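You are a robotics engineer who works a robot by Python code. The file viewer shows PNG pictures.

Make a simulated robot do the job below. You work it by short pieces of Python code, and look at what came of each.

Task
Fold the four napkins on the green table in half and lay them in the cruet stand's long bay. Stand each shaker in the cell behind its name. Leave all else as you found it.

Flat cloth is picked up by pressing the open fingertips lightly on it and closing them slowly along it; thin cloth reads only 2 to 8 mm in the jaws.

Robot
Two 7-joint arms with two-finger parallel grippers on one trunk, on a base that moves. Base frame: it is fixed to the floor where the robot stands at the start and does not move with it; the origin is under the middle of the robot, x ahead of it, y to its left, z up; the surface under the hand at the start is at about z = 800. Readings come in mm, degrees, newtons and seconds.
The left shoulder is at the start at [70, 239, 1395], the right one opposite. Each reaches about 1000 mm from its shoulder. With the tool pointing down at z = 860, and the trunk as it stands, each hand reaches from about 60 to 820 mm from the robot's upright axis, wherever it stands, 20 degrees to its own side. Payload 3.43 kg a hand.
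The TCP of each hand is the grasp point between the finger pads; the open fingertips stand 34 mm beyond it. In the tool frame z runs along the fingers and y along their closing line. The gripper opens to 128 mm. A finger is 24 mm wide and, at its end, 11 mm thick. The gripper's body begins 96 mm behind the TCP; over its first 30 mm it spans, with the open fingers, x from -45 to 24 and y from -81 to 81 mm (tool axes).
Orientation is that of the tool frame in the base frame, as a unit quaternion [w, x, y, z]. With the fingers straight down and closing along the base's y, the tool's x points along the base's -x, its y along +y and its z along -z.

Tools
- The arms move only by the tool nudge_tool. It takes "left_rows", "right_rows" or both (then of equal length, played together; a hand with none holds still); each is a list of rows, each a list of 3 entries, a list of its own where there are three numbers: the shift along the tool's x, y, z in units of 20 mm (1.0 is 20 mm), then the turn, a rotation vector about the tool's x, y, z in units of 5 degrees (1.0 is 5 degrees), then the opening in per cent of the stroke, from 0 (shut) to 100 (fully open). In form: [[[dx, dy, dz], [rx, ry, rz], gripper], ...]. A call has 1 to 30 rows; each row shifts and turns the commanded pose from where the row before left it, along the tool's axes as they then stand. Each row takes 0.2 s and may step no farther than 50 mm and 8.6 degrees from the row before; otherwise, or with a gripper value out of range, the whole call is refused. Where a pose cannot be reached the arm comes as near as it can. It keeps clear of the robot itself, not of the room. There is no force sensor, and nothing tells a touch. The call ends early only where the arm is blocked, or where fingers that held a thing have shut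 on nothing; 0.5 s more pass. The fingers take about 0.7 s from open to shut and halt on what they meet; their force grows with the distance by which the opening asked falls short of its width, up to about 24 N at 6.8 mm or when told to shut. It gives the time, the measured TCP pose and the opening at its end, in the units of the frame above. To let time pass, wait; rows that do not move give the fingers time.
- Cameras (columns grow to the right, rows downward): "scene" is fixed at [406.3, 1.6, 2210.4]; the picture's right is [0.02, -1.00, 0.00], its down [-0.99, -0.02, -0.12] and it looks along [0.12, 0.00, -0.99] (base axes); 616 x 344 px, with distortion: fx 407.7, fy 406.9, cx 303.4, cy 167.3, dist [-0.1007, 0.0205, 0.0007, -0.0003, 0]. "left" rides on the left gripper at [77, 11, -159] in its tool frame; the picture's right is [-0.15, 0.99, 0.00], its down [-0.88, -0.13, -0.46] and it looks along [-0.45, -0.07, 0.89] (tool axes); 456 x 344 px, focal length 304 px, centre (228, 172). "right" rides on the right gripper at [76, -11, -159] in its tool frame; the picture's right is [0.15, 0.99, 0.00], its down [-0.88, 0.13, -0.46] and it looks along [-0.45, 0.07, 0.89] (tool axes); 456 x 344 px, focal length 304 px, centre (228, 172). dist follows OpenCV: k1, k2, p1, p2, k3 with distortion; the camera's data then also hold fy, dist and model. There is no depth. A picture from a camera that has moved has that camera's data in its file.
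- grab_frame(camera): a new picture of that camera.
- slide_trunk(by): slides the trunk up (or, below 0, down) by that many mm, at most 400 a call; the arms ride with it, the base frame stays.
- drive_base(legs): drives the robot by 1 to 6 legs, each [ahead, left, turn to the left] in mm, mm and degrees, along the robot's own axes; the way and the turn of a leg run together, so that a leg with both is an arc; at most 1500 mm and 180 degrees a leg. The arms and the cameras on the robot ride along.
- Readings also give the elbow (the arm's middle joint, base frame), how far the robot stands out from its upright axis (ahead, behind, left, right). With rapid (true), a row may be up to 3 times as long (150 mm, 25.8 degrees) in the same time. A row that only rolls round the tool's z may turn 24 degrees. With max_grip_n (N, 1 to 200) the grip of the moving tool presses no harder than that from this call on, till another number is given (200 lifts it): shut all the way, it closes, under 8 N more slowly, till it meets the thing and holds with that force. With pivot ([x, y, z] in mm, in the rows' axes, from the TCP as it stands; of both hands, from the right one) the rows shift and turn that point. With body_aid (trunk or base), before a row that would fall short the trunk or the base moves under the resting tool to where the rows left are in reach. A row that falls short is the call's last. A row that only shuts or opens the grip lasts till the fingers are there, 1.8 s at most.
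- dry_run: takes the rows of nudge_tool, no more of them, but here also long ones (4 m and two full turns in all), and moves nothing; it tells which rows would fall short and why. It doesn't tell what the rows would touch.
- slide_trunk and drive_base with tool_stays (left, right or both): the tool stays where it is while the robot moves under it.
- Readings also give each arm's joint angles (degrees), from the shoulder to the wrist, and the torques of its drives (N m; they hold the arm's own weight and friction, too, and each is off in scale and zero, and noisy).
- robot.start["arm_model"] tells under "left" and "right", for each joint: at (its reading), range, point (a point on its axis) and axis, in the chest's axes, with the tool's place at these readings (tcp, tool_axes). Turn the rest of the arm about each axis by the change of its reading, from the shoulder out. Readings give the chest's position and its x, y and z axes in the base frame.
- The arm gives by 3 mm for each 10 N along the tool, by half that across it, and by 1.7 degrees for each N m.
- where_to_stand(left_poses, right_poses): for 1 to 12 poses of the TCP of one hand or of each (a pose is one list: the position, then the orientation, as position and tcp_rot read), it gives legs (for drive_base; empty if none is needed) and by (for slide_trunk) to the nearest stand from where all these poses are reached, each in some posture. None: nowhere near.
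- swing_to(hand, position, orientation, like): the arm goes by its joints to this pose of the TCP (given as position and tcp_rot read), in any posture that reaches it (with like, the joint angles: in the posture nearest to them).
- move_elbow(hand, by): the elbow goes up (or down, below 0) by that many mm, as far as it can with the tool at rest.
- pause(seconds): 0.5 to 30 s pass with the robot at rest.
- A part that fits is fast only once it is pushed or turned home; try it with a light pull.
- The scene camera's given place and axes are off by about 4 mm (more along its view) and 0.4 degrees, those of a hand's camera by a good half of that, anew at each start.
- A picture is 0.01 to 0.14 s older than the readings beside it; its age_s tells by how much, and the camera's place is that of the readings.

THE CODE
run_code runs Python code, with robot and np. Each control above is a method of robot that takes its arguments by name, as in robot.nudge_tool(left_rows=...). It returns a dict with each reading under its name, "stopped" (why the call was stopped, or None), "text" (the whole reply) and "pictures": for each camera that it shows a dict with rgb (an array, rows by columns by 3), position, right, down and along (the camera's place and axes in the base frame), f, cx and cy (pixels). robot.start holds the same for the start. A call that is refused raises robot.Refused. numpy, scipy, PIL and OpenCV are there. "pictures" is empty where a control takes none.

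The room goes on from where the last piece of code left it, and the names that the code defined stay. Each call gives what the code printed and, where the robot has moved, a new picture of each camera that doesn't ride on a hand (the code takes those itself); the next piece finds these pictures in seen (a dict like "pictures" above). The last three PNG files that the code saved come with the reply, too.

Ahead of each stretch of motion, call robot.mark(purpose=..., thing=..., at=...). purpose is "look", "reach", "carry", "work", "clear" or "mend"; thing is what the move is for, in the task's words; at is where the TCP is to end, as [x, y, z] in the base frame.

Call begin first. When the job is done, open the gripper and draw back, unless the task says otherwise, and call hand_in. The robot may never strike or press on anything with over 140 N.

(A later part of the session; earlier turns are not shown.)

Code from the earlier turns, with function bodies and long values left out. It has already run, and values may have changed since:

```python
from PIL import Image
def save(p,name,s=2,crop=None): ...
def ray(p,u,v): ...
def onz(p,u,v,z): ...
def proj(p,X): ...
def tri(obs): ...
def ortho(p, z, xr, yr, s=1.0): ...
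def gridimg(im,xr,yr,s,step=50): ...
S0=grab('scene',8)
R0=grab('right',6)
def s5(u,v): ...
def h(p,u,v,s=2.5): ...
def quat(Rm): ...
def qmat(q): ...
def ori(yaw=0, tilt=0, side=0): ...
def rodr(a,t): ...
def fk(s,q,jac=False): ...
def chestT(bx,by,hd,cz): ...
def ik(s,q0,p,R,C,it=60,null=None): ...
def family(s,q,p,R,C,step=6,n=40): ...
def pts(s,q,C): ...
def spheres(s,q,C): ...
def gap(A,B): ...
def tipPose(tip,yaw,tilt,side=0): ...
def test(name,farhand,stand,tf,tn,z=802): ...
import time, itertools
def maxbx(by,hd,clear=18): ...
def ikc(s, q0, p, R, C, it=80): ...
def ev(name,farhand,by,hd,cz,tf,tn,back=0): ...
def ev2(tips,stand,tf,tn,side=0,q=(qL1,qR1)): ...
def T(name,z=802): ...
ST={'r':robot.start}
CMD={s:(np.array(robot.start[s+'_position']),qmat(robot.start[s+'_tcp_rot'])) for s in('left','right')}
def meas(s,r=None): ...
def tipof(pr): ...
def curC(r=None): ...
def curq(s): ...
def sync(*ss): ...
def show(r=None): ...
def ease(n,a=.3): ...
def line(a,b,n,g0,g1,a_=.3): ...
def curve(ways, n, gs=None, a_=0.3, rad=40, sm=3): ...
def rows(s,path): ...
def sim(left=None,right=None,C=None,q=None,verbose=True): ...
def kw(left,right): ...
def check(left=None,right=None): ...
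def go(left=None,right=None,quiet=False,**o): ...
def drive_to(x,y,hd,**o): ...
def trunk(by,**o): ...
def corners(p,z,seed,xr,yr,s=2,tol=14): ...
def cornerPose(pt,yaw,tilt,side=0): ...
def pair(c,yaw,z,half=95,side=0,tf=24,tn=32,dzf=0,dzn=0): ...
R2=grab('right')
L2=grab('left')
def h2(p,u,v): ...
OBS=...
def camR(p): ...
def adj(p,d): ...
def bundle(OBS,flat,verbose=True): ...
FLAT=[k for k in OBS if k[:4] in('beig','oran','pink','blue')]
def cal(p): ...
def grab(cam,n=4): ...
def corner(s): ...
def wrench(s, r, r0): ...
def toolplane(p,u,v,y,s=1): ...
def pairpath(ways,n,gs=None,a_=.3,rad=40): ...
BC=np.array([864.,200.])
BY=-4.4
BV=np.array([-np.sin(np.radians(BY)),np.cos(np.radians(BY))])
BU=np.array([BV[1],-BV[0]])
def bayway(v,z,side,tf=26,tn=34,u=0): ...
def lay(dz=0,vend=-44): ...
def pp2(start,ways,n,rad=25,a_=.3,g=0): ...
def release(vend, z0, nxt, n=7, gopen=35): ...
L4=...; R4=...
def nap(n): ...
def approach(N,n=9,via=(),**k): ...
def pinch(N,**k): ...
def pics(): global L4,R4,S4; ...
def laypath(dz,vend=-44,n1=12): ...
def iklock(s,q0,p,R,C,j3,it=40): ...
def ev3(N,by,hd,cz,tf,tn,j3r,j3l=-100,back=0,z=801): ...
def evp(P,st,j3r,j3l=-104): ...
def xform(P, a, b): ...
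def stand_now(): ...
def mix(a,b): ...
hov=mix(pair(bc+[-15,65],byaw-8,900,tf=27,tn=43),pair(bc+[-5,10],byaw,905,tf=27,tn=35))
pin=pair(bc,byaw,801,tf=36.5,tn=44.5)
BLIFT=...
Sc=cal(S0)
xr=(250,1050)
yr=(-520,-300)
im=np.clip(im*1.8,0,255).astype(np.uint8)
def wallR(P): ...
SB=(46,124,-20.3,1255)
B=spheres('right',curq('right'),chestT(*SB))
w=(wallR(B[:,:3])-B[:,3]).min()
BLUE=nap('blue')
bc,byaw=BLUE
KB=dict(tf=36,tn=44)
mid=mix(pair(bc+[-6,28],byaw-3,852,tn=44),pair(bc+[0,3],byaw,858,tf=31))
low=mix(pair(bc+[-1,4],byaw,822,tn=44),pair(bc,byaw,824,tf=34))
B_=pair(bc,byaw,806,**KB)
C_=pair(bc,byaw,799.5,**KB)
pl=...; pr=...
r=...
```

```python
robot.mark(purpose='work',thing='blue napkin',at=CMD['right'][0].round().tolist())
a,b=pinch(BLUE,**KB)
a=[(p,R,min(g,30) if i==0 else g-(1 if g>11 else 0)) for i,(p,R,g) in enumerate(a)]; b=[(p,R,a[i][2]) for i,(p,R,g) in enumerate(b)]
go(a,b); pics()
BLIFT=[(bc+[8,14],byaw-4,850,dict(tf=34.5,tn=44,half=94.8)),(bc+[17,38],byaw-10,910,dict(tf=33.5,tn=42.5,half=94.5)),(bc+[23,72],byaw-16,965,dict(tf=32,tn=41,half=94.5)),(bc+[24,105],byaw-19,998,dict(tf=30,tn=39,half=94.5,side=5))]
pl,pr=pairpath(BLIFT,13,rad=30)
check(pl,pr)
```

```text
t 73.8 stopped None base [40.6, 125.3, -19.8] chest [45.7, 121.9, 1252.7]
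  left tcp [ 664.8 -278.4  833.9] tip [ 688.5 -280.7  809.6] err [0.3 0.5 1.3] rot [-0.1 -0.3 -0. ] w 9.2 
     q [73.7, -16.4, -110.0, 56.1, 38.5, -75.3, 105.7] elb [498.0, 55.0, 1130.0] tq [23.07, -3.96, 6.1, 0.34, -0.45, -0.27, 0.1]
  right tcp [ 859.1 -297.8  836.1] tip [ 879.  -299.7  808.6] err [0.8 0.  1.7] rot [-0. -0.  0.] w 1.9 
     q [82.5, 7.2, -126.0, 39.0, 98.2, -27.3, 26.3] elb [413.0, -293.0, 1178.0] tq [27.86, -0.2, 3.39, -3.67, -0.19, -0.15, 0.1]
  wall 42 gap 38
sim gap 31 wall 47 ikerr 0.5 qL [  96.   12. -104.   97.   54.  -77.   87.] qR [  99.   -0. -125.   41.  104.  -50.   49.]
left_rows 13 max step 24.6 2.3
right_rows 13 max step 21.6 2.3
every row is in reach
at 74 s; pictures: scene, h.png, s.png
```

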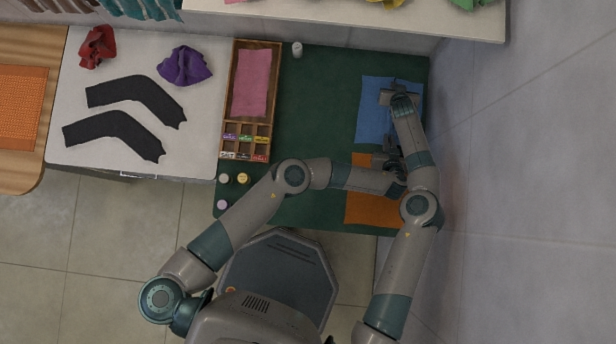

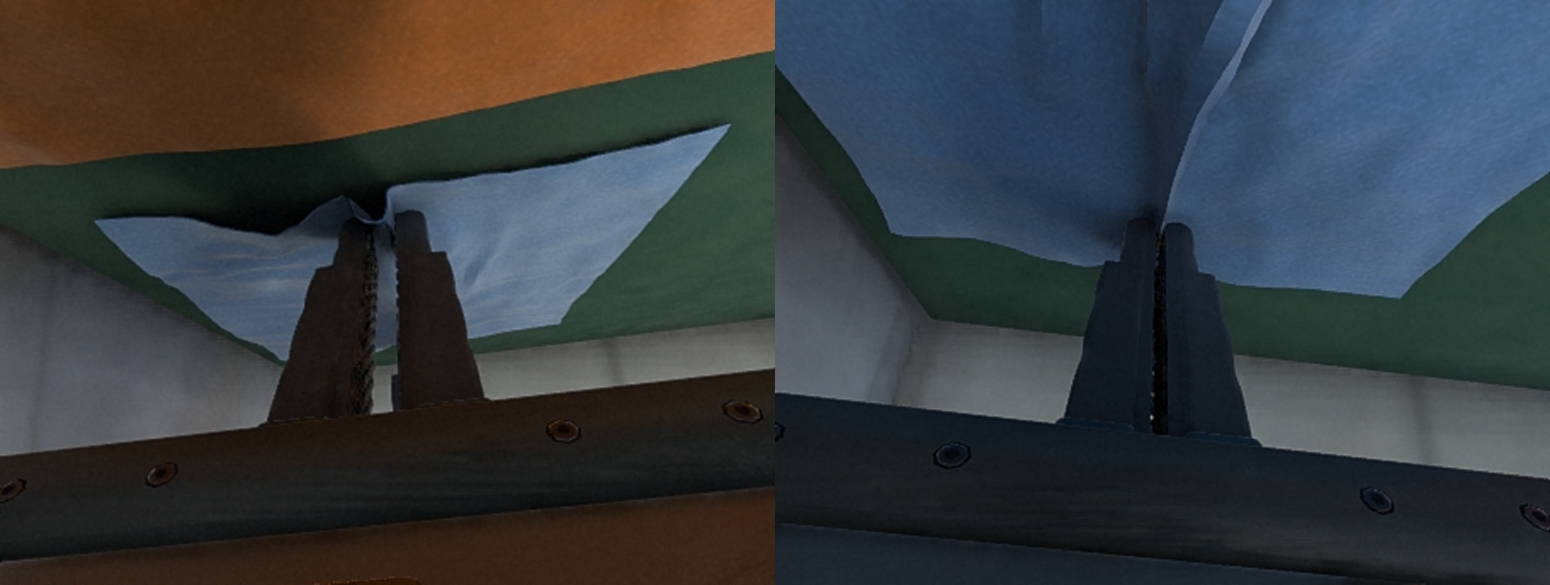

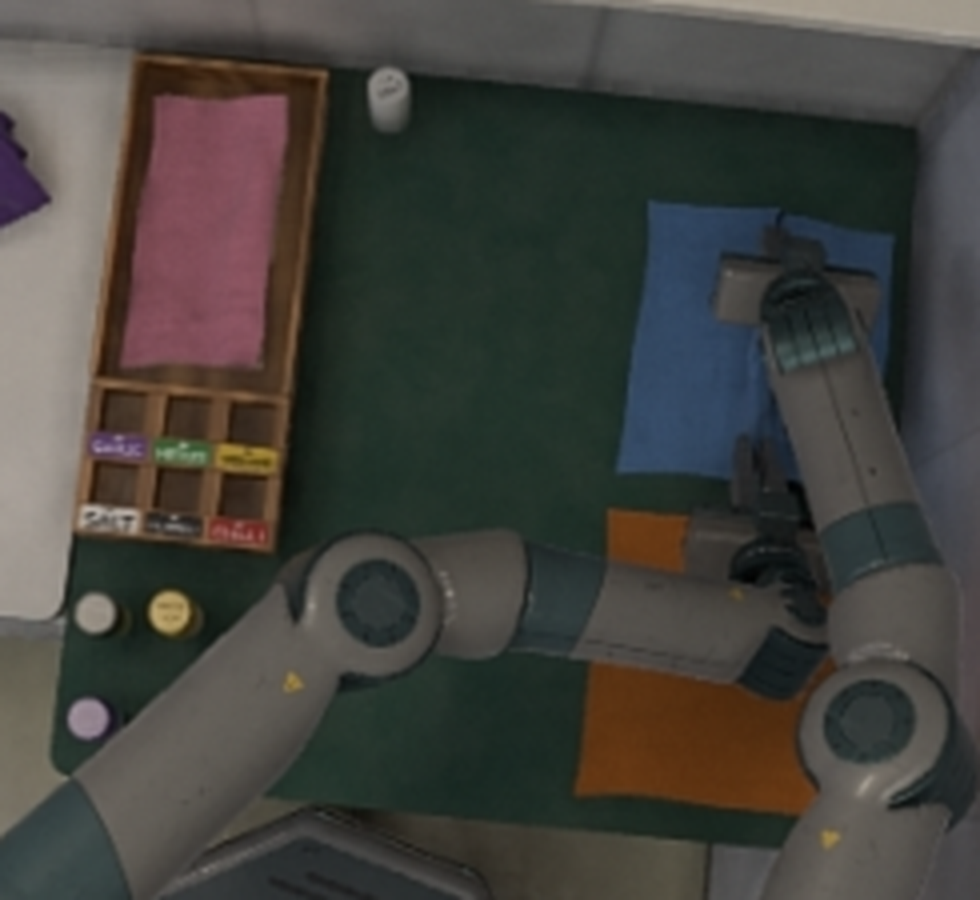

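```python
pl,pr=pairpath([(bc,byaw,803,KB),(bc+[2,3],byaw-.7,815,dict(tf=35.7,tn=44,half=94.9))],5,rad=2)
go(pl,pr); pics()
```

```text
t 75.3 stopped None base [40.6, 125.3, -19.8] chest [47.1, 121.5, 1252.7]
  left tcp [ 667.1 -274.   847.3] tip [ 690.7 -276.4  822.9] err [ 0.3  0.6 -0.5] rot [ 0.1 -0.2  0.2] w 9.2 
     q [75.2, -14.9, -109.1, 59.4, 38.9, -76.7, 105.5] elb [508.0, 62.0, 1139.0] tq [25.62, -3.97, 7.36, 1.02, -0.95, -0.18, 0.09]
  right tcp [ 860.5 -295.6  849.3] tip [ 880.2 -297.6  821.7] err [ 0.2  0.2 -0.3] rot [0.1 0.  0.3] w 1.9 
     q [84.3, 7.6, -126.4, 41.3, 97.1, -28.2, 29.1] elb [414.0, -297.0, 1191.0] tq [33.25, 0.8, 4.79, -4.64, -0.31, 0.32, 0.05]
  wall 38 gap 39
at 75 s; pictures: scene, h.png, s.png
```

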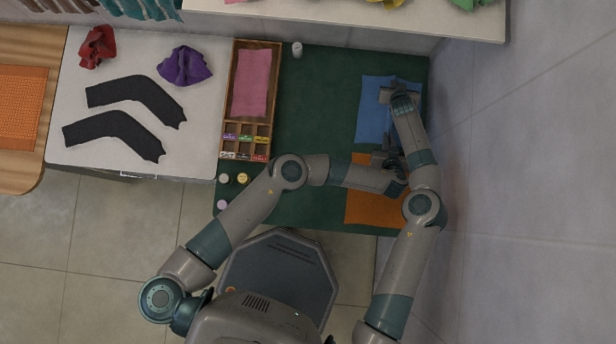

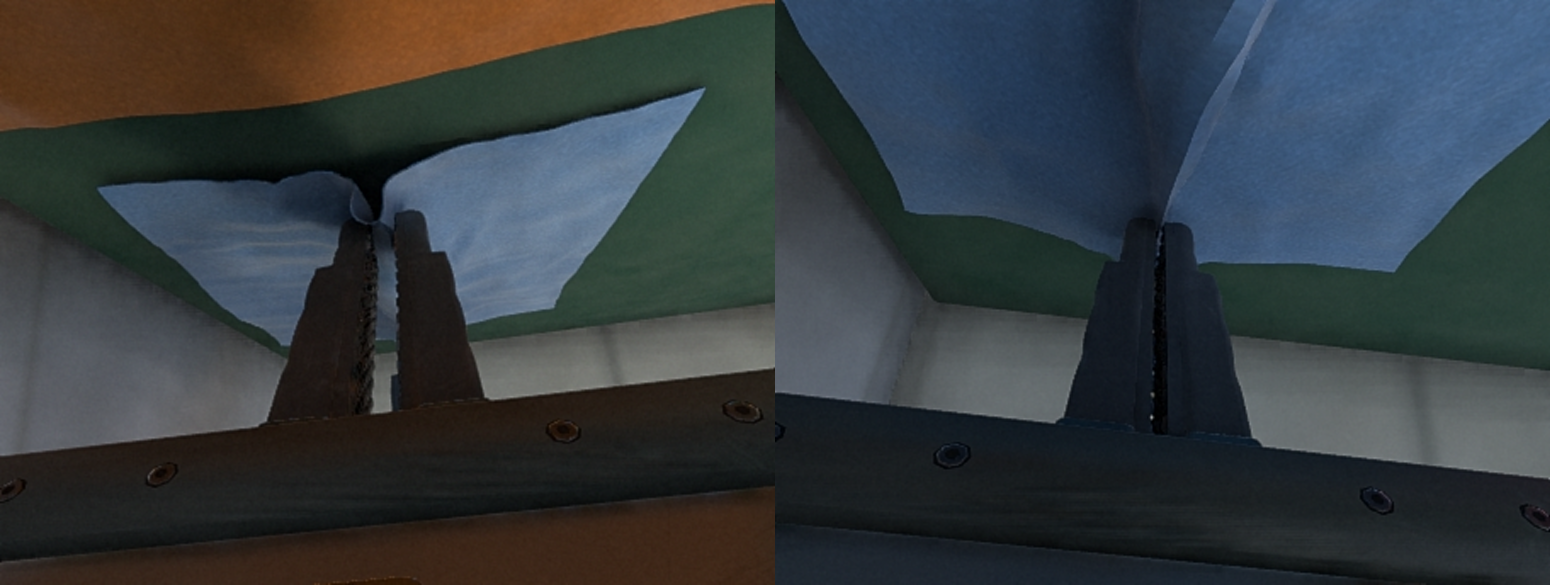

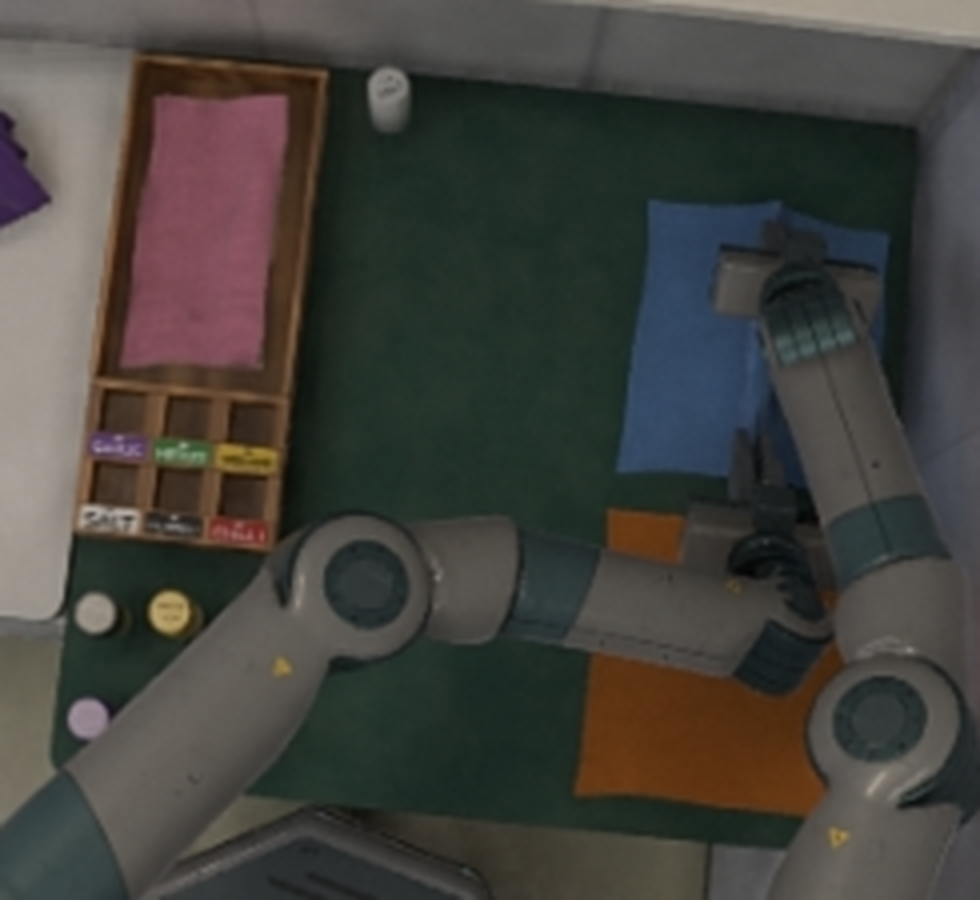

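```python
BLIFT=[(bc+[11,17],byaw-4,850,dict(tf=34.5,tn=44,half=94.7)),(bc+[21,42],byaw-10,910,dict(tf=33.5,tn=42.5,half=94.5)),(bc+[25,76],byaw-16,965,dict(tf=32,tn=41,half=94.5)),(bc+[24,105],byaw-19,998,dict(tf=30,tn=39,half=94.5,side=5))]
pl,pr=pairpath(BLIFT,13,rad=30)
if check(pl,pr):
    robot.mark(purpose='work',thing='blue napkin',at=pr[-1][0].round().tolist())
    go(pl,pr); pics()
    Q=xform((CMD['left'],CMD['right']),stand_now(),(64,260,4.2)); print([tipof(x).round() for x in Q])
```

```text
sim gap 33 wall 47 ikerr 0.4 qL [  96.   12. -103.   97.   54.  -77.   87.] qR [  99.   -0. -125.   42.  104.  -50.   49.]
left_rows 13 max step 23.0 2.2
right_rows 13 max step 20.0 2.2
every row is in reach
t 79.1 stopped None base [40.6, 125.3, -19.8] chest [47.7, 122.8, 1253.0]
  left tcp [ 700.6 -140.1 1031.3] tip [ 721.  -146.8 1004.9] err [ 0.6  2.2 -0.5] rot [0.  0.1 0.3] w 8.9 
     q [96.4, 11.6, -104.0, 98.0, 54.0, -77.7, 88.3] elb [606.0, 234.0, 1293.0] tq [26.29, -0.31, 9.28, -0.36, -0.94, -0.04, 0.17]
  right tcp [ 876.6 -222.6 1033. ] tip [ 893.  -227.4 1003.6] err [-0.2  0.7 -0.3] rot [-0.3  0.2  0.2] w 1.9 
     q [98.7, 2.2, -118.8, 44.7, 96.3, -52.7, 51.9] elb [431.0, -258.0, 1303.0] tq [32.5, 1.48, 5.87, -5.59, -0.49, 0.22, 0.01]
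  wall 80 gap 49
[array([ 789.,  286., 1006.]), array([ 979.,  285., 1004.])]
at 79 s; pictures: scene, h.png, s.png
```

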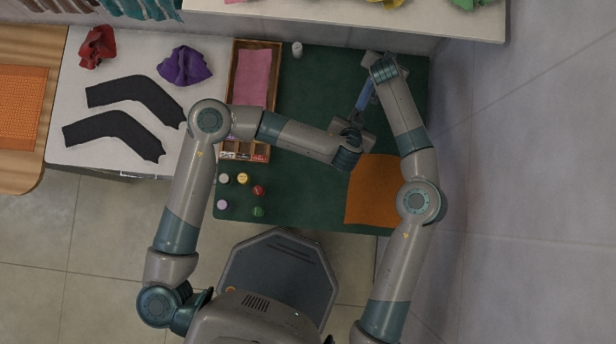

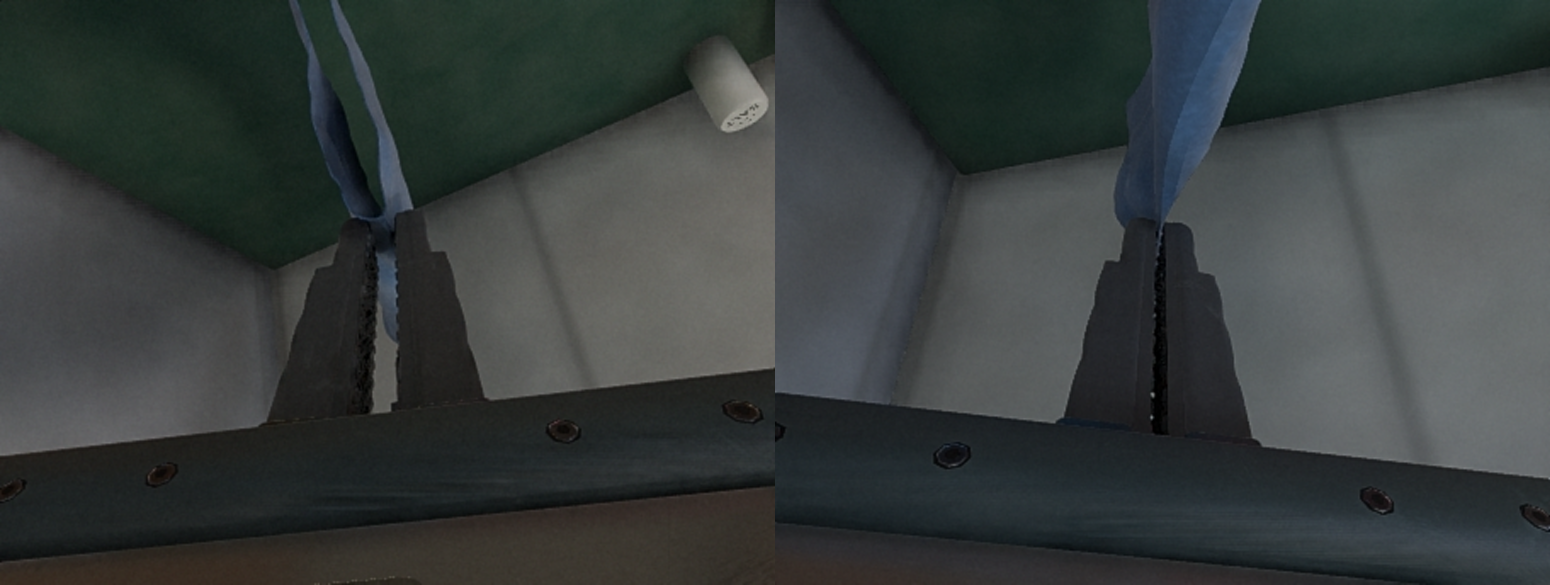

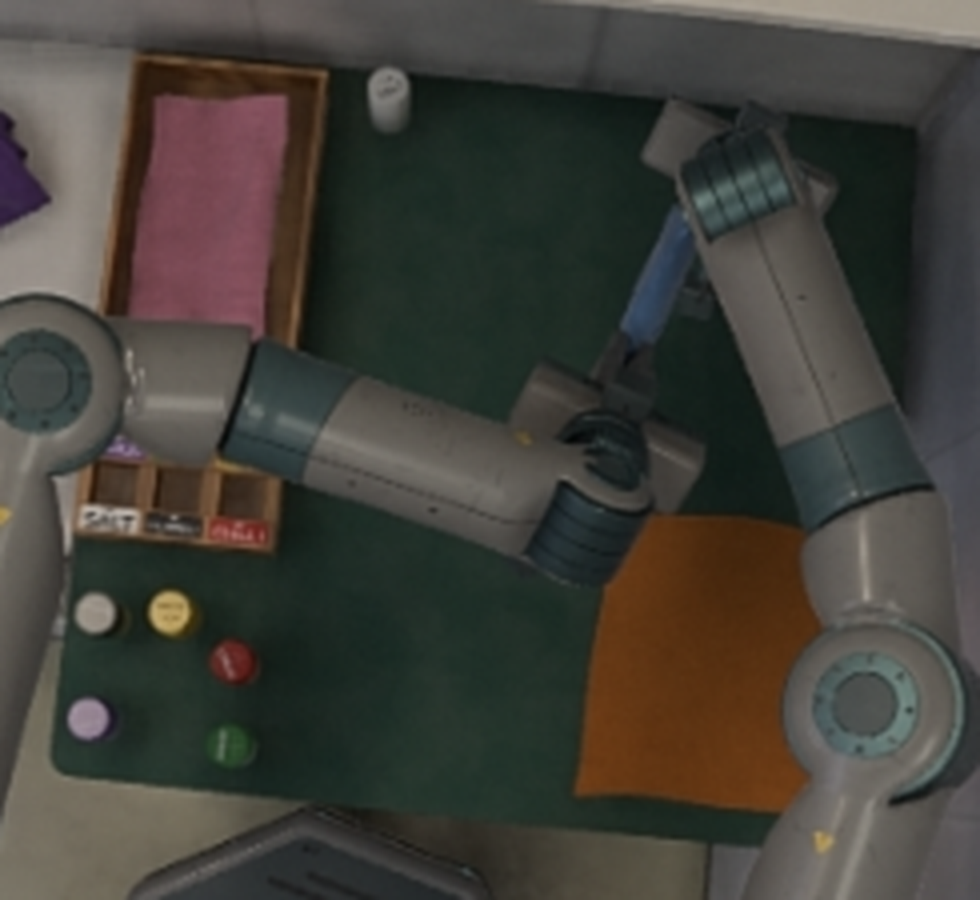

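```python
def bayway(v,z,side,tf=None,tn=None,u=0): return (BC+v*BV+u*BU,BY,z,dict(side=side,tf=tf or TF,tn=tn or TN,half=94.5))
TF,TN=29,38
w=lay(13)[-1]; robot.mark(purpose='carry',thing='blue napkin',at=pair(*w[:3],**w[3])[1][0].round().tolist())
r=drive_to(58,262,4.2); print(corner('left'),corner('right'))
a1,b1=pp2((CMD['left'],CMD['right']),[bayway(106,975,14),bayway(110,946,20)],7,rad=18)
a2,b2=pp2((a1[-1][:2],b1[-1][:2]),lay(13,-44),16,rad=12,a_=.2)
pl,pr=a1+a2,b1+b2
if check(pl,pr) and min(r['left_gripper_width'],r['right_gripper_width'])>1:
    go(pl,pr); print(corner('left'),corner('right'))
pics()
```

```text
t 81.6 stopped None base [59.1, 265.4, 4.2] chest [66.7, 266.5, 1253.0]
  left tcp [ 770.6  290.8 1031.5] tip [ 792.   292.9 1005.2] err [0. 0. 0.] rot [0. 0. 0.] w 9.2 
     q [96.4, 11.6, -104.0, 98.0, 53.9, -77.7, 88.2] elb [532.0, 595.0, 1293.0] tq [26.76, -0.65, 9.38, -0.37, -0.95, -0.1, 0.08]
  right tcp [ 964.   286.  1032.2] tip [ 981.   288.5 1002.9] err [0. 0. 0.] rot [0. 0. 0.] w 1.9 
     q [98.7, 2.6, -118.9, 45.4, 96.0, -52.2, 52.6] elb [571.0, 72.0, 1303.0] tq [33.15, 1.62, 5.69, -4.51, -0.56, 0.36, 0.04]
  wall 351 gap 48
[782.7 293.7 997.7] [970.7 289.1 996.9]
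sim gap 48 wall 291 ikerr 0.4 qL [  81.  -12. -113.   72.   47.  -76.   86.] qR [  87.   20. -121.   56.   91.  -32.   56.]
left_rows 23 max step 14.4 2.9
right_rows 23 max step 14.4 2.9
every row is in reach
t 87.6 stopped None base [59.1, 265.3, 4.2] chest [66.4, 265.2, 1251.2]
  left tcp [752.5 155.7 864.1] tip [773.8 161.  838.2] err [0.2 0.1 0.1] rot [-0.   0.2  0.1] w 2.2 
     q [81.8, -11.7, -113.4, 73.1, 46.7, -76.8, 86.8] elb [528.0, 423.0, 1180.0] tq [25.22, -3.04, 7.94, -0.34, -0.89, -0.23, 0.03]
  right tcp [945.8 141.4 865.1] tip [962.8 147.8 836.4] err [-0.4  1.1 -0.2] rot [ 0.  -0.   0.1] w 1.9 
     q [87.6, 20.6, -120.9, 57.8, 88.4, -31.9, 58.5] elb [564.0, -63.0, 1217.0] tq [32.13, 0.32, 6.72, -3.65, -0.46, 0.22, 0.1]
  wall 283 gap 49
[764.5 163.7 831. ] [952.5 150.1 830.8]
at 88 s; pictures: scene, h.png, s.png
```

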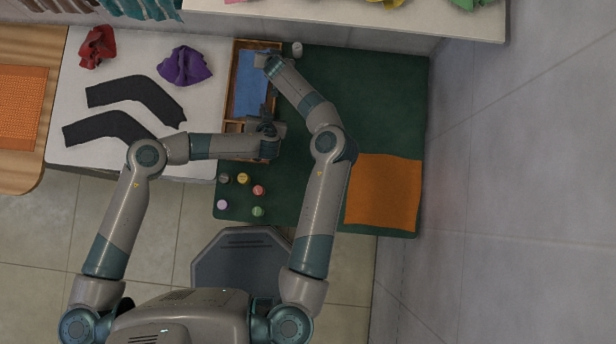

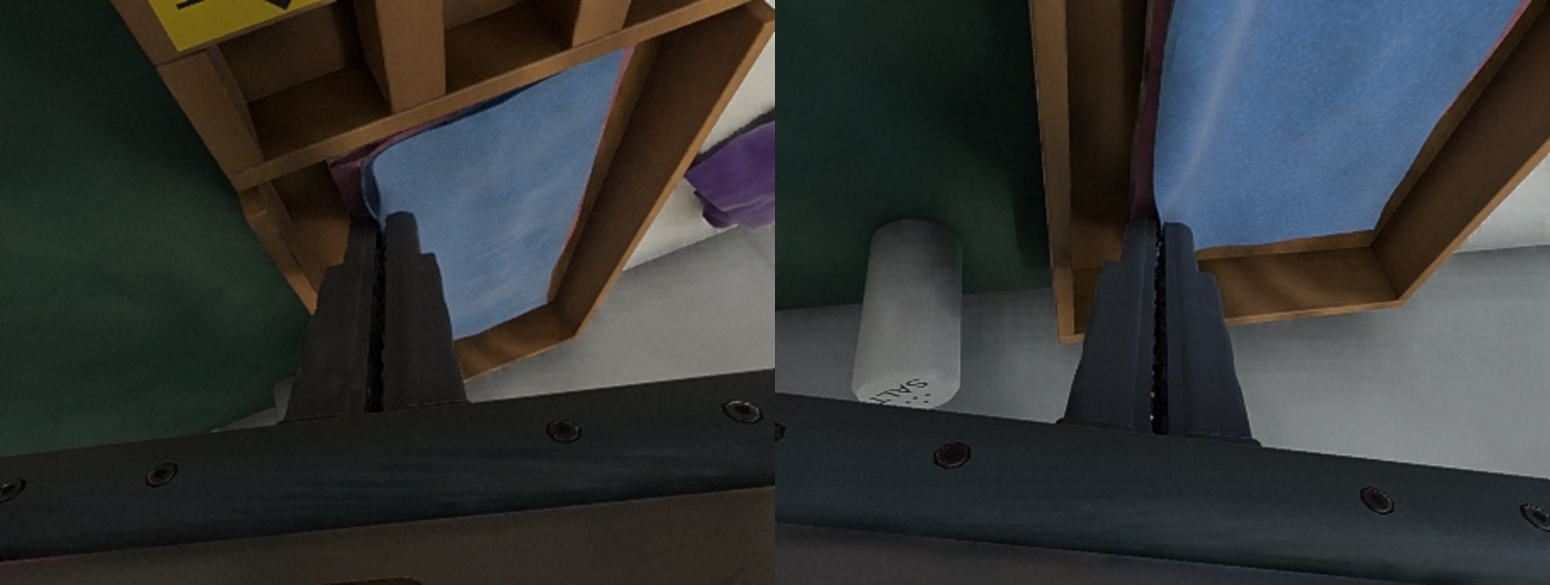

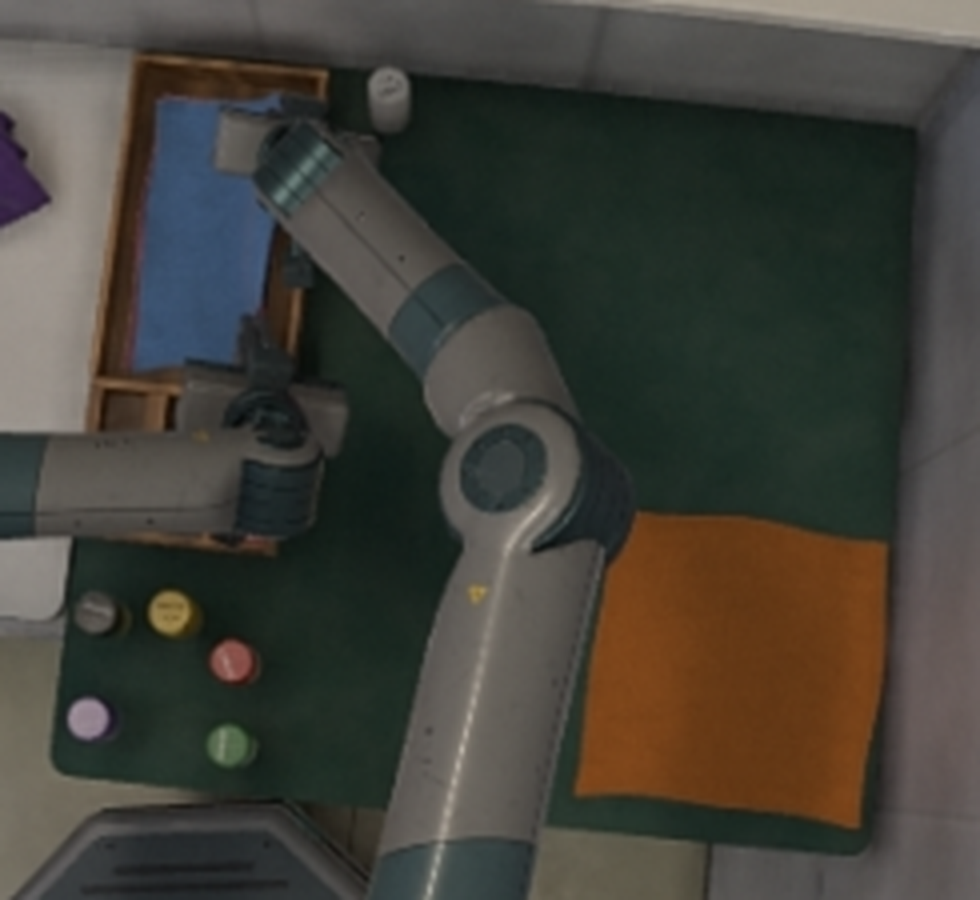

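```python
ORANGE=nap('orange'); oc,oyaw=ORANGE; print(ORANGE)
out=[]
for bx,by,hd,tf,dt in itertools.product((30,45,60),range(250,331,15),(-50,-48,-46,-44,-42),(20,24,28),(6,9)):
    r=evp(pair(*ORANGE,801,tf=tf,tn=tf+dt),(bx,by,hd,1251),-120)
    if r and r['qR'][3]>=31 and r['qL'][1]>=-17: out.append((min(r['elbw']-22,r['gap']),(bx,by,hd,tf,dt),r))
out.sort(key=lambda r:-r[0])
for r in out[:8]: print('  ',r)
print([ (hd,round(maxbx(280,hd,0))) for hd in range(5,-51,-5)])
```

```text
(array([ 491.2, -268.5]), -5.79)
   (35, (45, 295, -46, 28, 9), {'gap': 35, 'elbw': 60, 'qL': [72, -17, -104, 60, 48, -95, 124], 'qR': [86, 11, -120, 64, 91, -33, 18]})
   (35, (60, 295, -48, 28, 9), {'gap': 35, 'elbw': 59, 'qL': [72, -16, -104, 63, 48, -96, 127], 'qR': [86, 11, -120, 66, 90, -33, 18]})
   (34, (30, 280, -46, 28, 9), {'gap': 35, 'elbw': 56, 'qL': [72, -14, -104, 65, 48, -96, 126], 'qR': [85, 9, -120, 63, 91, -34, 19]})
   (32, (45, 280, -48, 28, 9), {'gap': 35, 'elbw': 54, 'qL': [72, -13, -104, 67, 48, -97, 128], 'qR': [86, 8, -120, 64, 90, -34, 19]})
   (32, (60, 280, -50, 28, 9), {'gap': 33, 'elbw': 54, 'qL': [72, -11, -104, 69, 49, -99, 131], 'qR': [86, 7, -120, 65, 89, -34, 20]})
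   (32, (60, 295, -46, 24, 9), {'gap': 32, 'elbw': 61, 'qL': [73, -17, -104, 61, 52, -93, 125], 'qR': [86, 11, -120, 64, 94, -38, 16]})
   (31, (30, 280, -44, 24, 9), {'gap': 31, 'elbw': 58, 'qL': [73, -15, -104, 63, 52, -92, 123], 'qR': [86, 10, -120, 61, 95, -38, 16]})
   (31, (30, 295, -46, 28, 9), {'gap': 31, 'elbw': 70, 'qL': [72, -16, -104, 60, 48, -94, 124], 'qR': [85, 9, -120, 60, 94, -34, 15]})
[(5, 82), (0, 88), (-5, 95), (-10, 87), (-15, 81), (-20, 77), (-25, 76), (-30, 77), (-35, 81), (-40, 87), (-45, 95), (-50, 105)]
at 88 s; pictures: none, as the robot has not moved
```

```python
SO=(48,288,-47,1251); KO=dict(tf=27,tn=36)
hovO=mix(pair(oc+[-15,75],oyaw-14,905,tn=35),pair(oc+[15,8],oyaw-6,905,tf=22))
midO=mix(pair(oc+[-6,30],oyaw-5,852,tn=36),pair(oc+[6,2],oyaw-2,858,tf=24))
lowO=mix(pair(oc+[-1,4],oyaw,822,tn=36),pair(oc+[1,0],oyaw,824,tf=26))
pinO=pair(oc,oyaw,801,**KO)
OLIFT=[(oc+[10,12],oyaw-5,850,dict(**KO,half=94.7)),(oc+[32,30],oyaw-14,910,dict(**KO,half=94.5)),(oc+[65,55],oyaw-27,960,dict(**KO,half=94.5)),(oc+[105,72],oyaw-42,985,dict(**KO,half=94.5,side=3))]
for P in [hovO,midO,lowO,pinO]+[pair(*w[:3],**w[3]) for w in OLIFT]: print(P[1][0].round(),evp(P,SO,-120),evp(P,SO,-108)['gap'],evp(P,SO,-108)['elbw'])
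for P in (hovO,pair(*OLIFT[-1][:3],**OLIFT[-1][3])):
    Q=xform(P,SO,stand_now()); print([tipof(x).round() for x in Q])
pl,pr=release(-44,831,[xform(hovO,SO,stand_now())],11)
check(pl,pr)
```

```text
[ 596. -279.  941.] {'gap': 95, 'elbw': 73, 'qL': [85, -1, -104, 104, 57, -102, 134], 'qR': [96, 7, -120, 63, 102, -46, 20]} 86 62
[ 587. -279.  894.] {'gap': 59, 'elbw': 63, 'qL': [78, -9, -104, 83, 53, -100, 131], 'qR': [91, 8, -120, 64, 98, -41, 17]} 40 54
[ 581. -277.  860.] {'gap': 37, 'elbw': 57, 'qL': [75, -14, -104, 67, 52, -97, 128], 'qR': [88, 10, -120, 65, 94, -37, 17]} 19 50
[ 579. -277.  837.] {'gap': 34, 'elbw': 58, 'qL': [72, -15, -104, 64, 49, -96, 126], 'qR': [86, 10, -120, 64, 91, -35, 18]} 17 52
[ 588. -273.  886.] {'gap': 39, 'elbw': 58, 'qL': [79, -9, -104, 78, 53, -98, 127], 'qR': [91, 9, -120, 68, 89, -38, 28]} 20 50
[ 606. -268.  946.] {'gap': 48, 'elbw': 73, 'qL': [86, 0, -104, 95, 56, -97, 125], 'qR': [96, 7, -120, 68, 89, -43, 40]} 37 61
[ 630. -261.  996.] {'gap': 49, 'elbw': 105, 'qL': [93, 12, -104, 111, 55, -92, 116], 'qR': [100, 1, -120, 64, 91, -50, 53]} 49 90
[ 654. -263. 1021.] {'gap': 49, 'elbw': 137, 'qL': [96, 25, -104, 118, 53, -83, 97], 'qR': [101, -4, -120, 55, 94, -56, 64]} 49 123
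[array([636., 250., 912.]), array([862., 342., 909.])]
[array([701., 381., 992.]), array([891., 392., 990.])]
sim gap 49 wall 278 ikerr 0.4 qL [  83.   -1. -101.  104.   55. -105.  132.] qR [  94.    8. -116.   63.   98.  -49.   21.]
left_rows 14 max step 24.0 5.8
right_rows 14 max step 31.6 6.8
every row is in reach
at 88 s; pictures: scene
```

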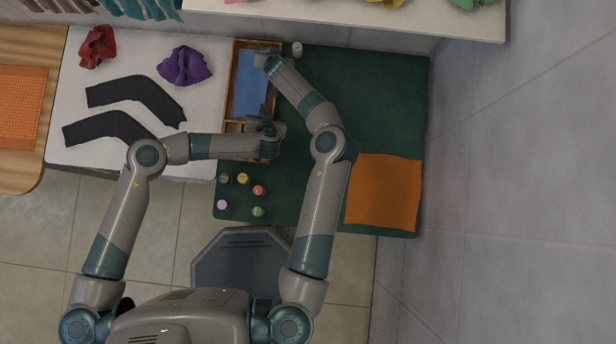

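```python
hovO=mix(pair(oc+[-15,65],oyaw-14,915,tn=35),pair(oc+[15,4],oyaw-8,918,tf=22))
pl,pr=release(-44,831,[xform(hovO,SO,stand_now())],11)
if check(pl,pr):
    robot.mark(purpose='clear',thing='blue napkin',at=pr[-1][0].round().tolist())
    go(pl,pr); pics()
    B=spheres('right',curq('right'),chestT(*SO)); print('wall at orange stand',(wallR(B[:,:3])-B[:,3]).round())
```

```text
sim gap 49 wall 278 ikerr 0.4 qL [  84.   -1. -101.  102.   56. -104.  131.] qR [  95.    8. -116.   63.   98.  -50.   22.]
left_rows 14 max step 24.2 5.8
right_rows 14 max step 31.0 6.6
every row is in reach
t 91.3 stopped None base [59.1, 265.3, 4.2] chest [66.2, 266.2, 1253.9]
  left tcp [626.6 234.8 950.1] tip [643.1 244.8 922.1] err [-0.   1.3  0.4] rot [-0.2  0.3  0. ] w 45.1 
     q [86.6, -2.0, -103.4, 102.7, 58.1, -102.0, 133.1] elb [541.0, 493.0, 1221.0] tq [23.87, -1.8, 8.38, 0.32, -0.74, -0.42, 0.04]
  right tcp [856.4 330.9 954.4] tip [866.5 338.7 922.9] err [-0.5  1.9  0.4] rot [ 0.2  0.2 -0.2] w 45.1 
     q [95.9, 8.2, -116.5, 64.4, 98.0, -49.1, 23.6] elb [575.0, 31.0, 1284.0] tq [30.38, 1.49, 7.53, -3.82, -0.31, 0.16, 0.01]
  wall 351 gap 89
wall at orange stand [383. 346. 300. 255. 209. 164. 118.  65.  76.  78.  80.  87.  90.  92.
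  94.  96.  98.  95.  92. 143.  45.  94. 115. 130. 107. 105.]
at 91 s; pictures: scene, h.png, s.png
```

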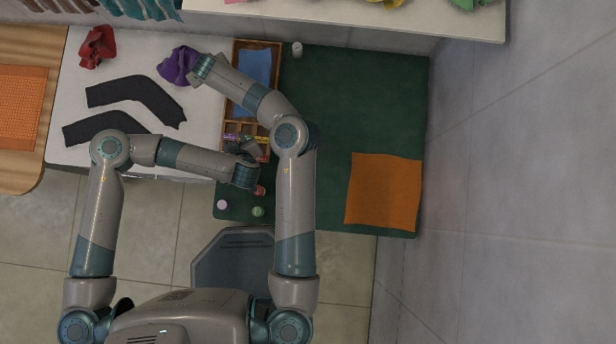

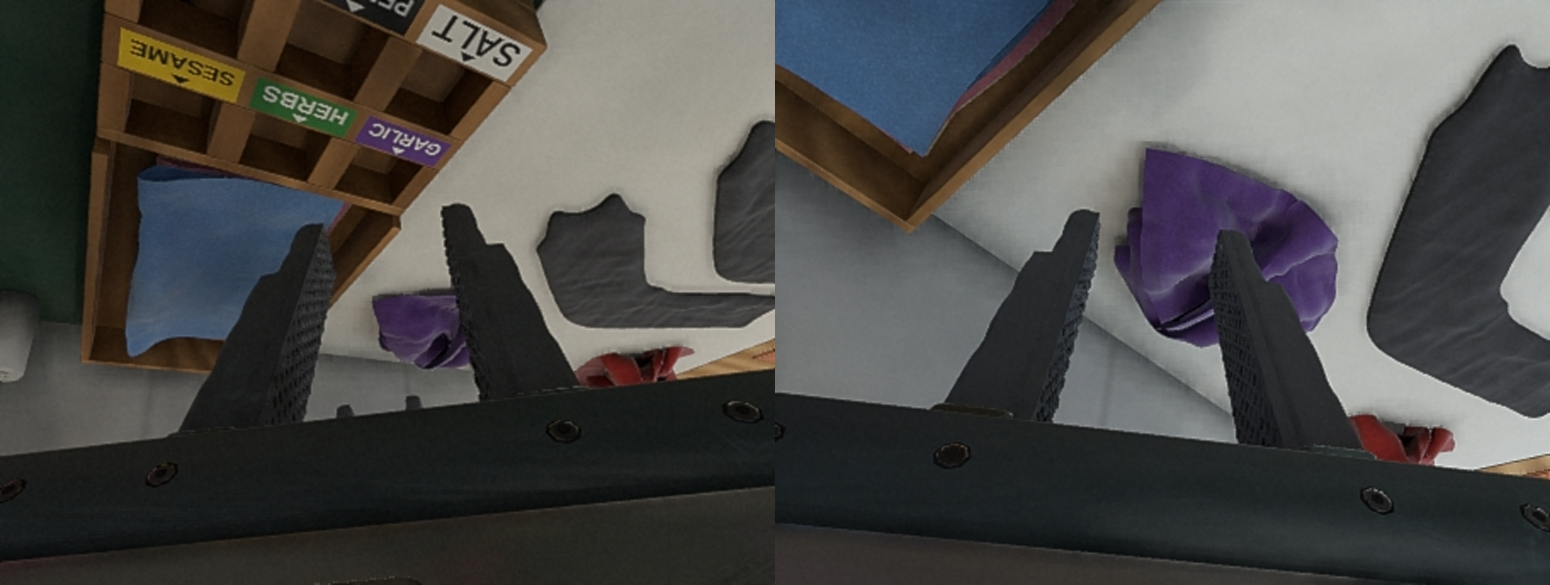

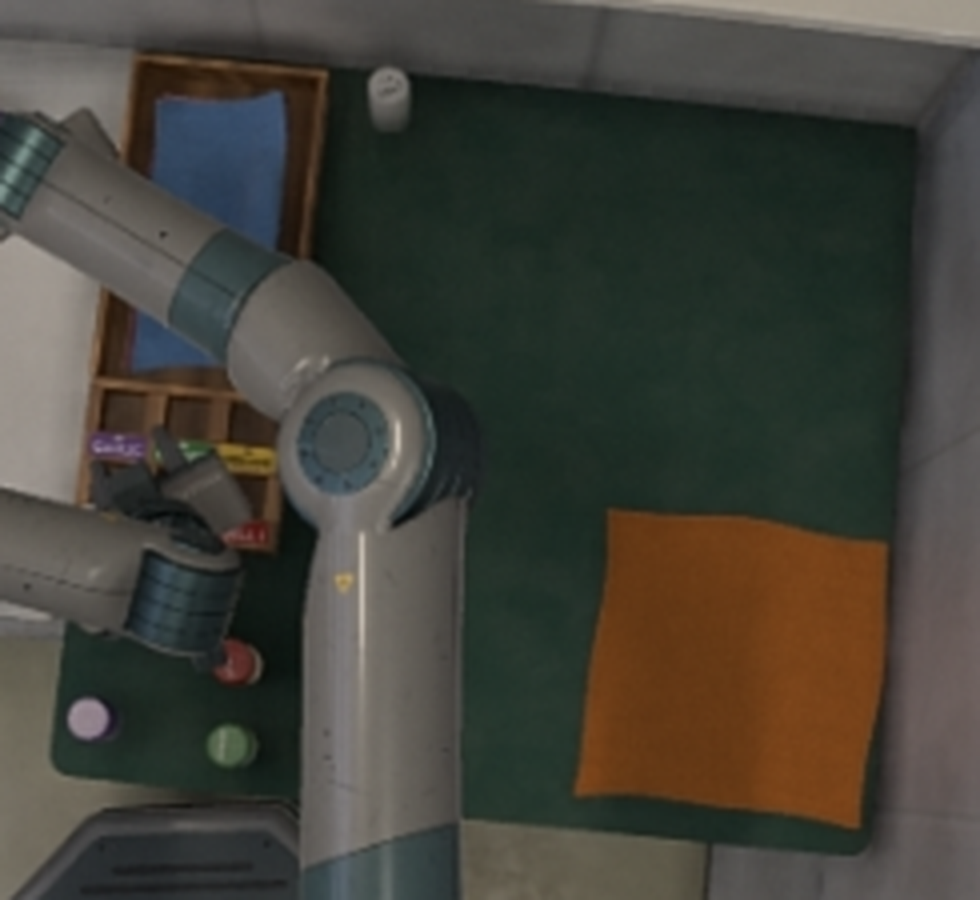

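```python
LC1=L4
robot.mark(purpose='reach',thing='orange napkin',at=pinO[1][0].round().tolist())
drive_to(43,293,-46.7); print(stand_now()); pics()
B_=pair(oc,oyaw,806,**KO); C_=pair(oc,oyaw,799.5,**KO)
pl,pr=[curve([CMD[s],midO[i],lowO[i],B_[i]],9,[35]*4,rad=15)+line(B_[i],C_[i],2,35,35) for i,s in enumerate(('left','right'))]
check(pl,pr)
xr=(330,700);yr=(-450,-100)
Image.fromarray(np.hstack([gridimg(ortho(cal(p),802,xr,yr,2),xr,yr,2) for p in (L4,R4)])).save('o.png')
```

```text
t 94.1 stopped None base [47.2, 295.0, -47.6] chest [49.6, 289.1, 1253.8]
  left tcp [ 372.6 -170.1  949.7] tip [ 390.9 -176.9  921.9] err [0. 0. 0.] rot [0. 0. 0.] w 45.1 
     q [86.6, -2.2, -103.6, 102.6, 57.9, -102.2, 133.3] elb [521.0, 57.0, 1221.0] tq [24.1, -1.81, 9.05, 1.44, -0.76, -0.47, 0.17]
  right tcp [ 591.1 -290.7  953.4] tip [ 603.5 -293.8  921.9] err [0. 0. 0.] rot [0. 0. 0.] w 45.1 
     q [95.8, 8.2, -116.4, 64.2, 98.1, -49.1, 23.4] elb [181.0, -256.0, 1283.0] tq [32.1, 0.76, 7.14, -3.28, -0.48, 0.09, 0.08]
  wall 40 gap 90
(np.float64(49.6), np.float64(289.1), -47.58980691072303, np.float64(1253.8))
sim gap 29 wall 39 ikerr 0.4 qL [  75.  -15. -108.   64.   54.  -93.  129.] qR [  85.    9. -119.   63.   91.  -35.   17.]
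left_rows 11 max step 20.5 2.5
right_rows 11 max step 16.3 1.9
every row is in reach
at 94 s; pictures: scene, h.png, s.png, o.png
```

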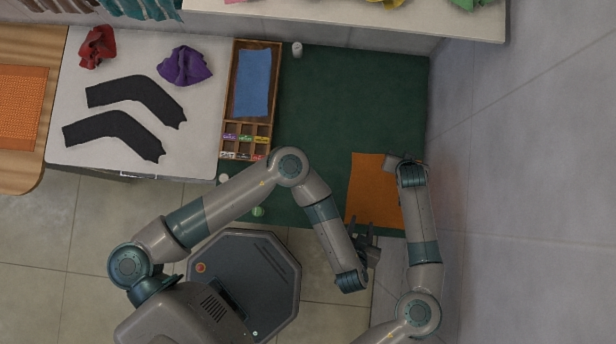

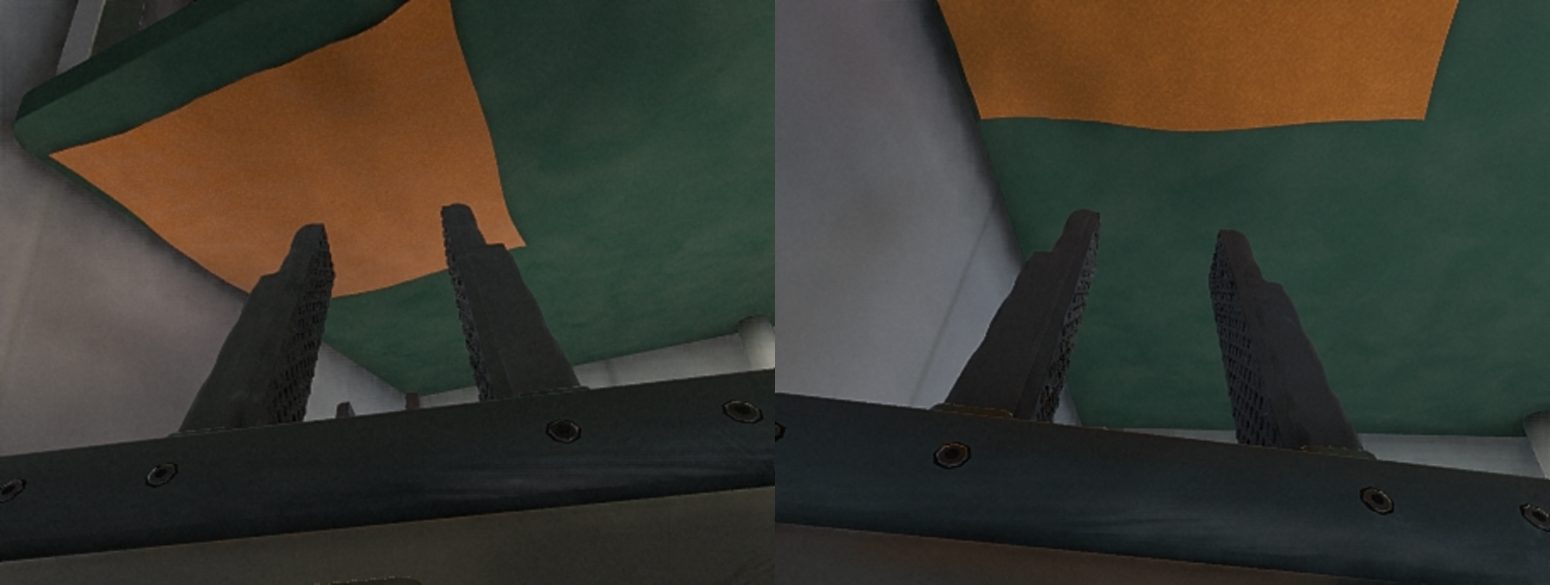

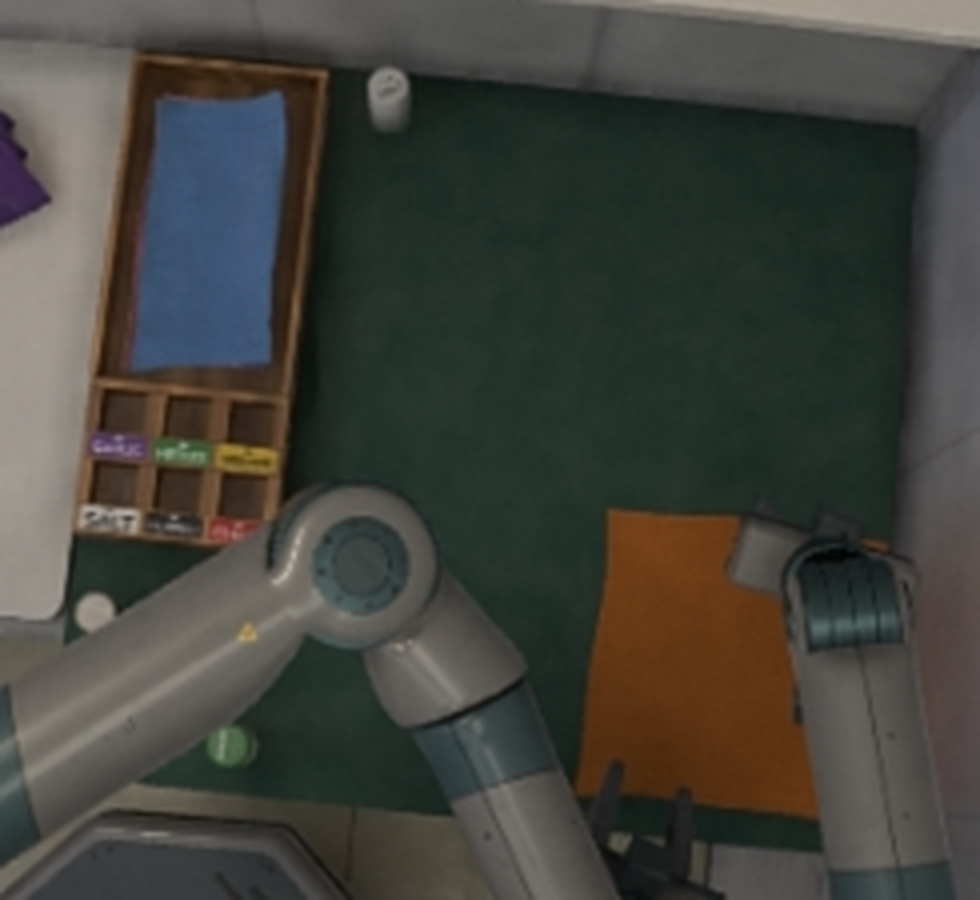

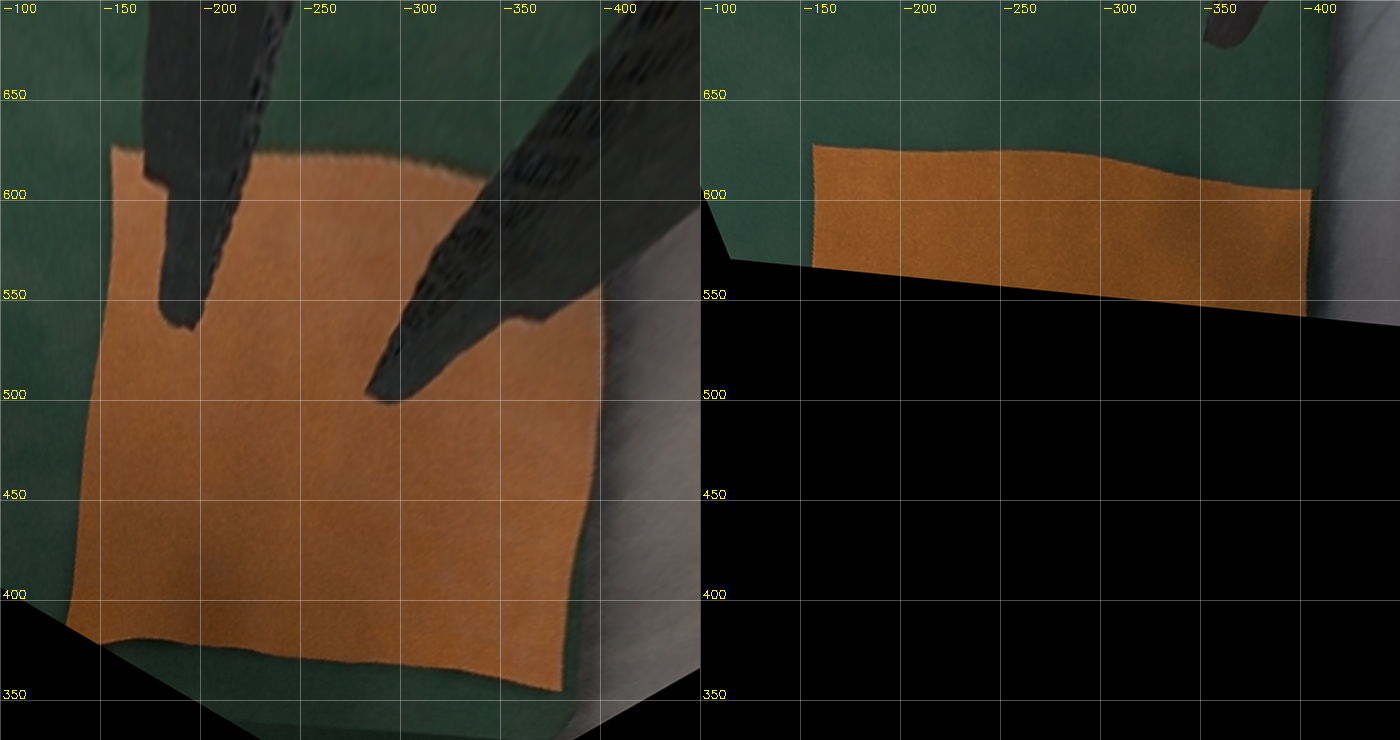

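```python
oc=oc+[0,-1]; ORANGE=(oc,oyaw)
B_=pair(oc,oyaw,806,**KO); C_=pair(oc,oyaw,799.5,**KO)
pl,pr=[curve([CMD[s],midO[i],lowO[i],B_[i]],9,[35]*4,rad=15)+line(B_[i],C_[i],2,35,35) for i,s in enumerate(('left','right'))]
r=go(pl,pr); print(corner('left'),corner('right'))
if not r['stopped'] and all(800.5<corner(s)[2]<802.6 and np.linalg.norm(meas(s)[0]-CMD[s][0])<4 for s in('left','right')):
    robot.mark(purpose='work',thing='orange napkin',at=CMD['right'][0].round().tolist())
    go(*pinch(ORANGE,**KO))
pics()
OLIFT=[(oc+[9,12],oyaw-5,850,dict(**KO,half=94.7)),(oc+[28,28],oyaw-14,910,dict(**KO,half=94.5)),(oc+[50,38],oyaw-27,960,dict(**KO,half=94.5)),(oc+[66,40],oyaw-42,988,dict(**KO,half=94.5,side=3))]
pl,pr=pairpath(OLIFT,14,rad=30); check(pl,pr)
print([tipof(x).round() for x in xform((pl[-1][:2],pr[-1][:2]),stand_now(),(64,262,3))])
```

```text
t 96.6 stopped None base [47.2, 295.0, -47.6] chest [48.1, 289.6, 1255.2]
  left tcp [ 383.9 -258.8  835.6] tip [ 404.  -261.   808.2] err [-0.6 -0.1  1.5] rot [-0.2 -0.4 -0.2] w 45.1 
     q [74.9, -15.2, -108.1, 64.6, 52.9, -93.6, 129.1] elb [426.0, 21.0, 1140.0] tq [22.64, -5.68, 6.43, 0.98, -0.6, 0.19, 0.1]
  right tcp [ 578.4 -278.4  837.3] tip [ 593.7 -280.   807. ] err [-0.6  0.   2.1] rot [ 0.   0.1 -0.1] w 45.1 
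     q [85.3, 9.9, -118.1, 64.4, 89.3, -35.8, 18.2] elb [169.0, -262.0, 1205.0] tq [28.28, -0.49, 7.24, -2.38, -0.19, 0.21, 0.04]
  wall 46 gap 33
[ 394.4 -260.   801.1] [ 583.  -278.9  801.5]
t 99.6 stopped None base [47.2, 295.0, -47.6] chest [48.2, 289.7, 1255.0]
  left tcp [ 384.  -259.2  835.7] tip [ 403.9 -261.   808.2] err [-0.5 -0.5  1.3] rot [ 0.2 -0.   0.3] w 9.6 
     q [74.8, -15.4, -107.7, 63.9, 53.2, -93.7, 128.7] elb [425.0, 21.0, 1140.0] tq [22.58, -5.41, 6.53, 0.62, -0.62, -0.01, 0.12]
  right tcp [ 578.5 -278.3  837.2] tip [ 594.  -279.9  807. ] err [-0.5  0.1  1.7] rot [ 0.  -0.3 -0.2] w 1.9 
     q [85.2, 10.1, -118.0, 64.8, 88.9, -35.4, 18.6] elb [167.0, -263.0, 1204.0] tq [27.6, -0.35, 6.5, -1.63, -0.12, -0.05, 0.06]
  wall 47 gap 29
sim gap 28 wall 46 ikerr 0.5 qL [  96.   18. -105.  115.   55.  -84.  101.] qR [ 102.    2. -119.   62.   91.  -55.   65.]
left_rows 14 max step 26.5 4.7
right_rows 14 max step 25.1 4.5
every row is in reach
[array([702., 321., 995.]), array([891., 330., 993.])]
at 100 s; pictures: scene, h.png, s.png
```

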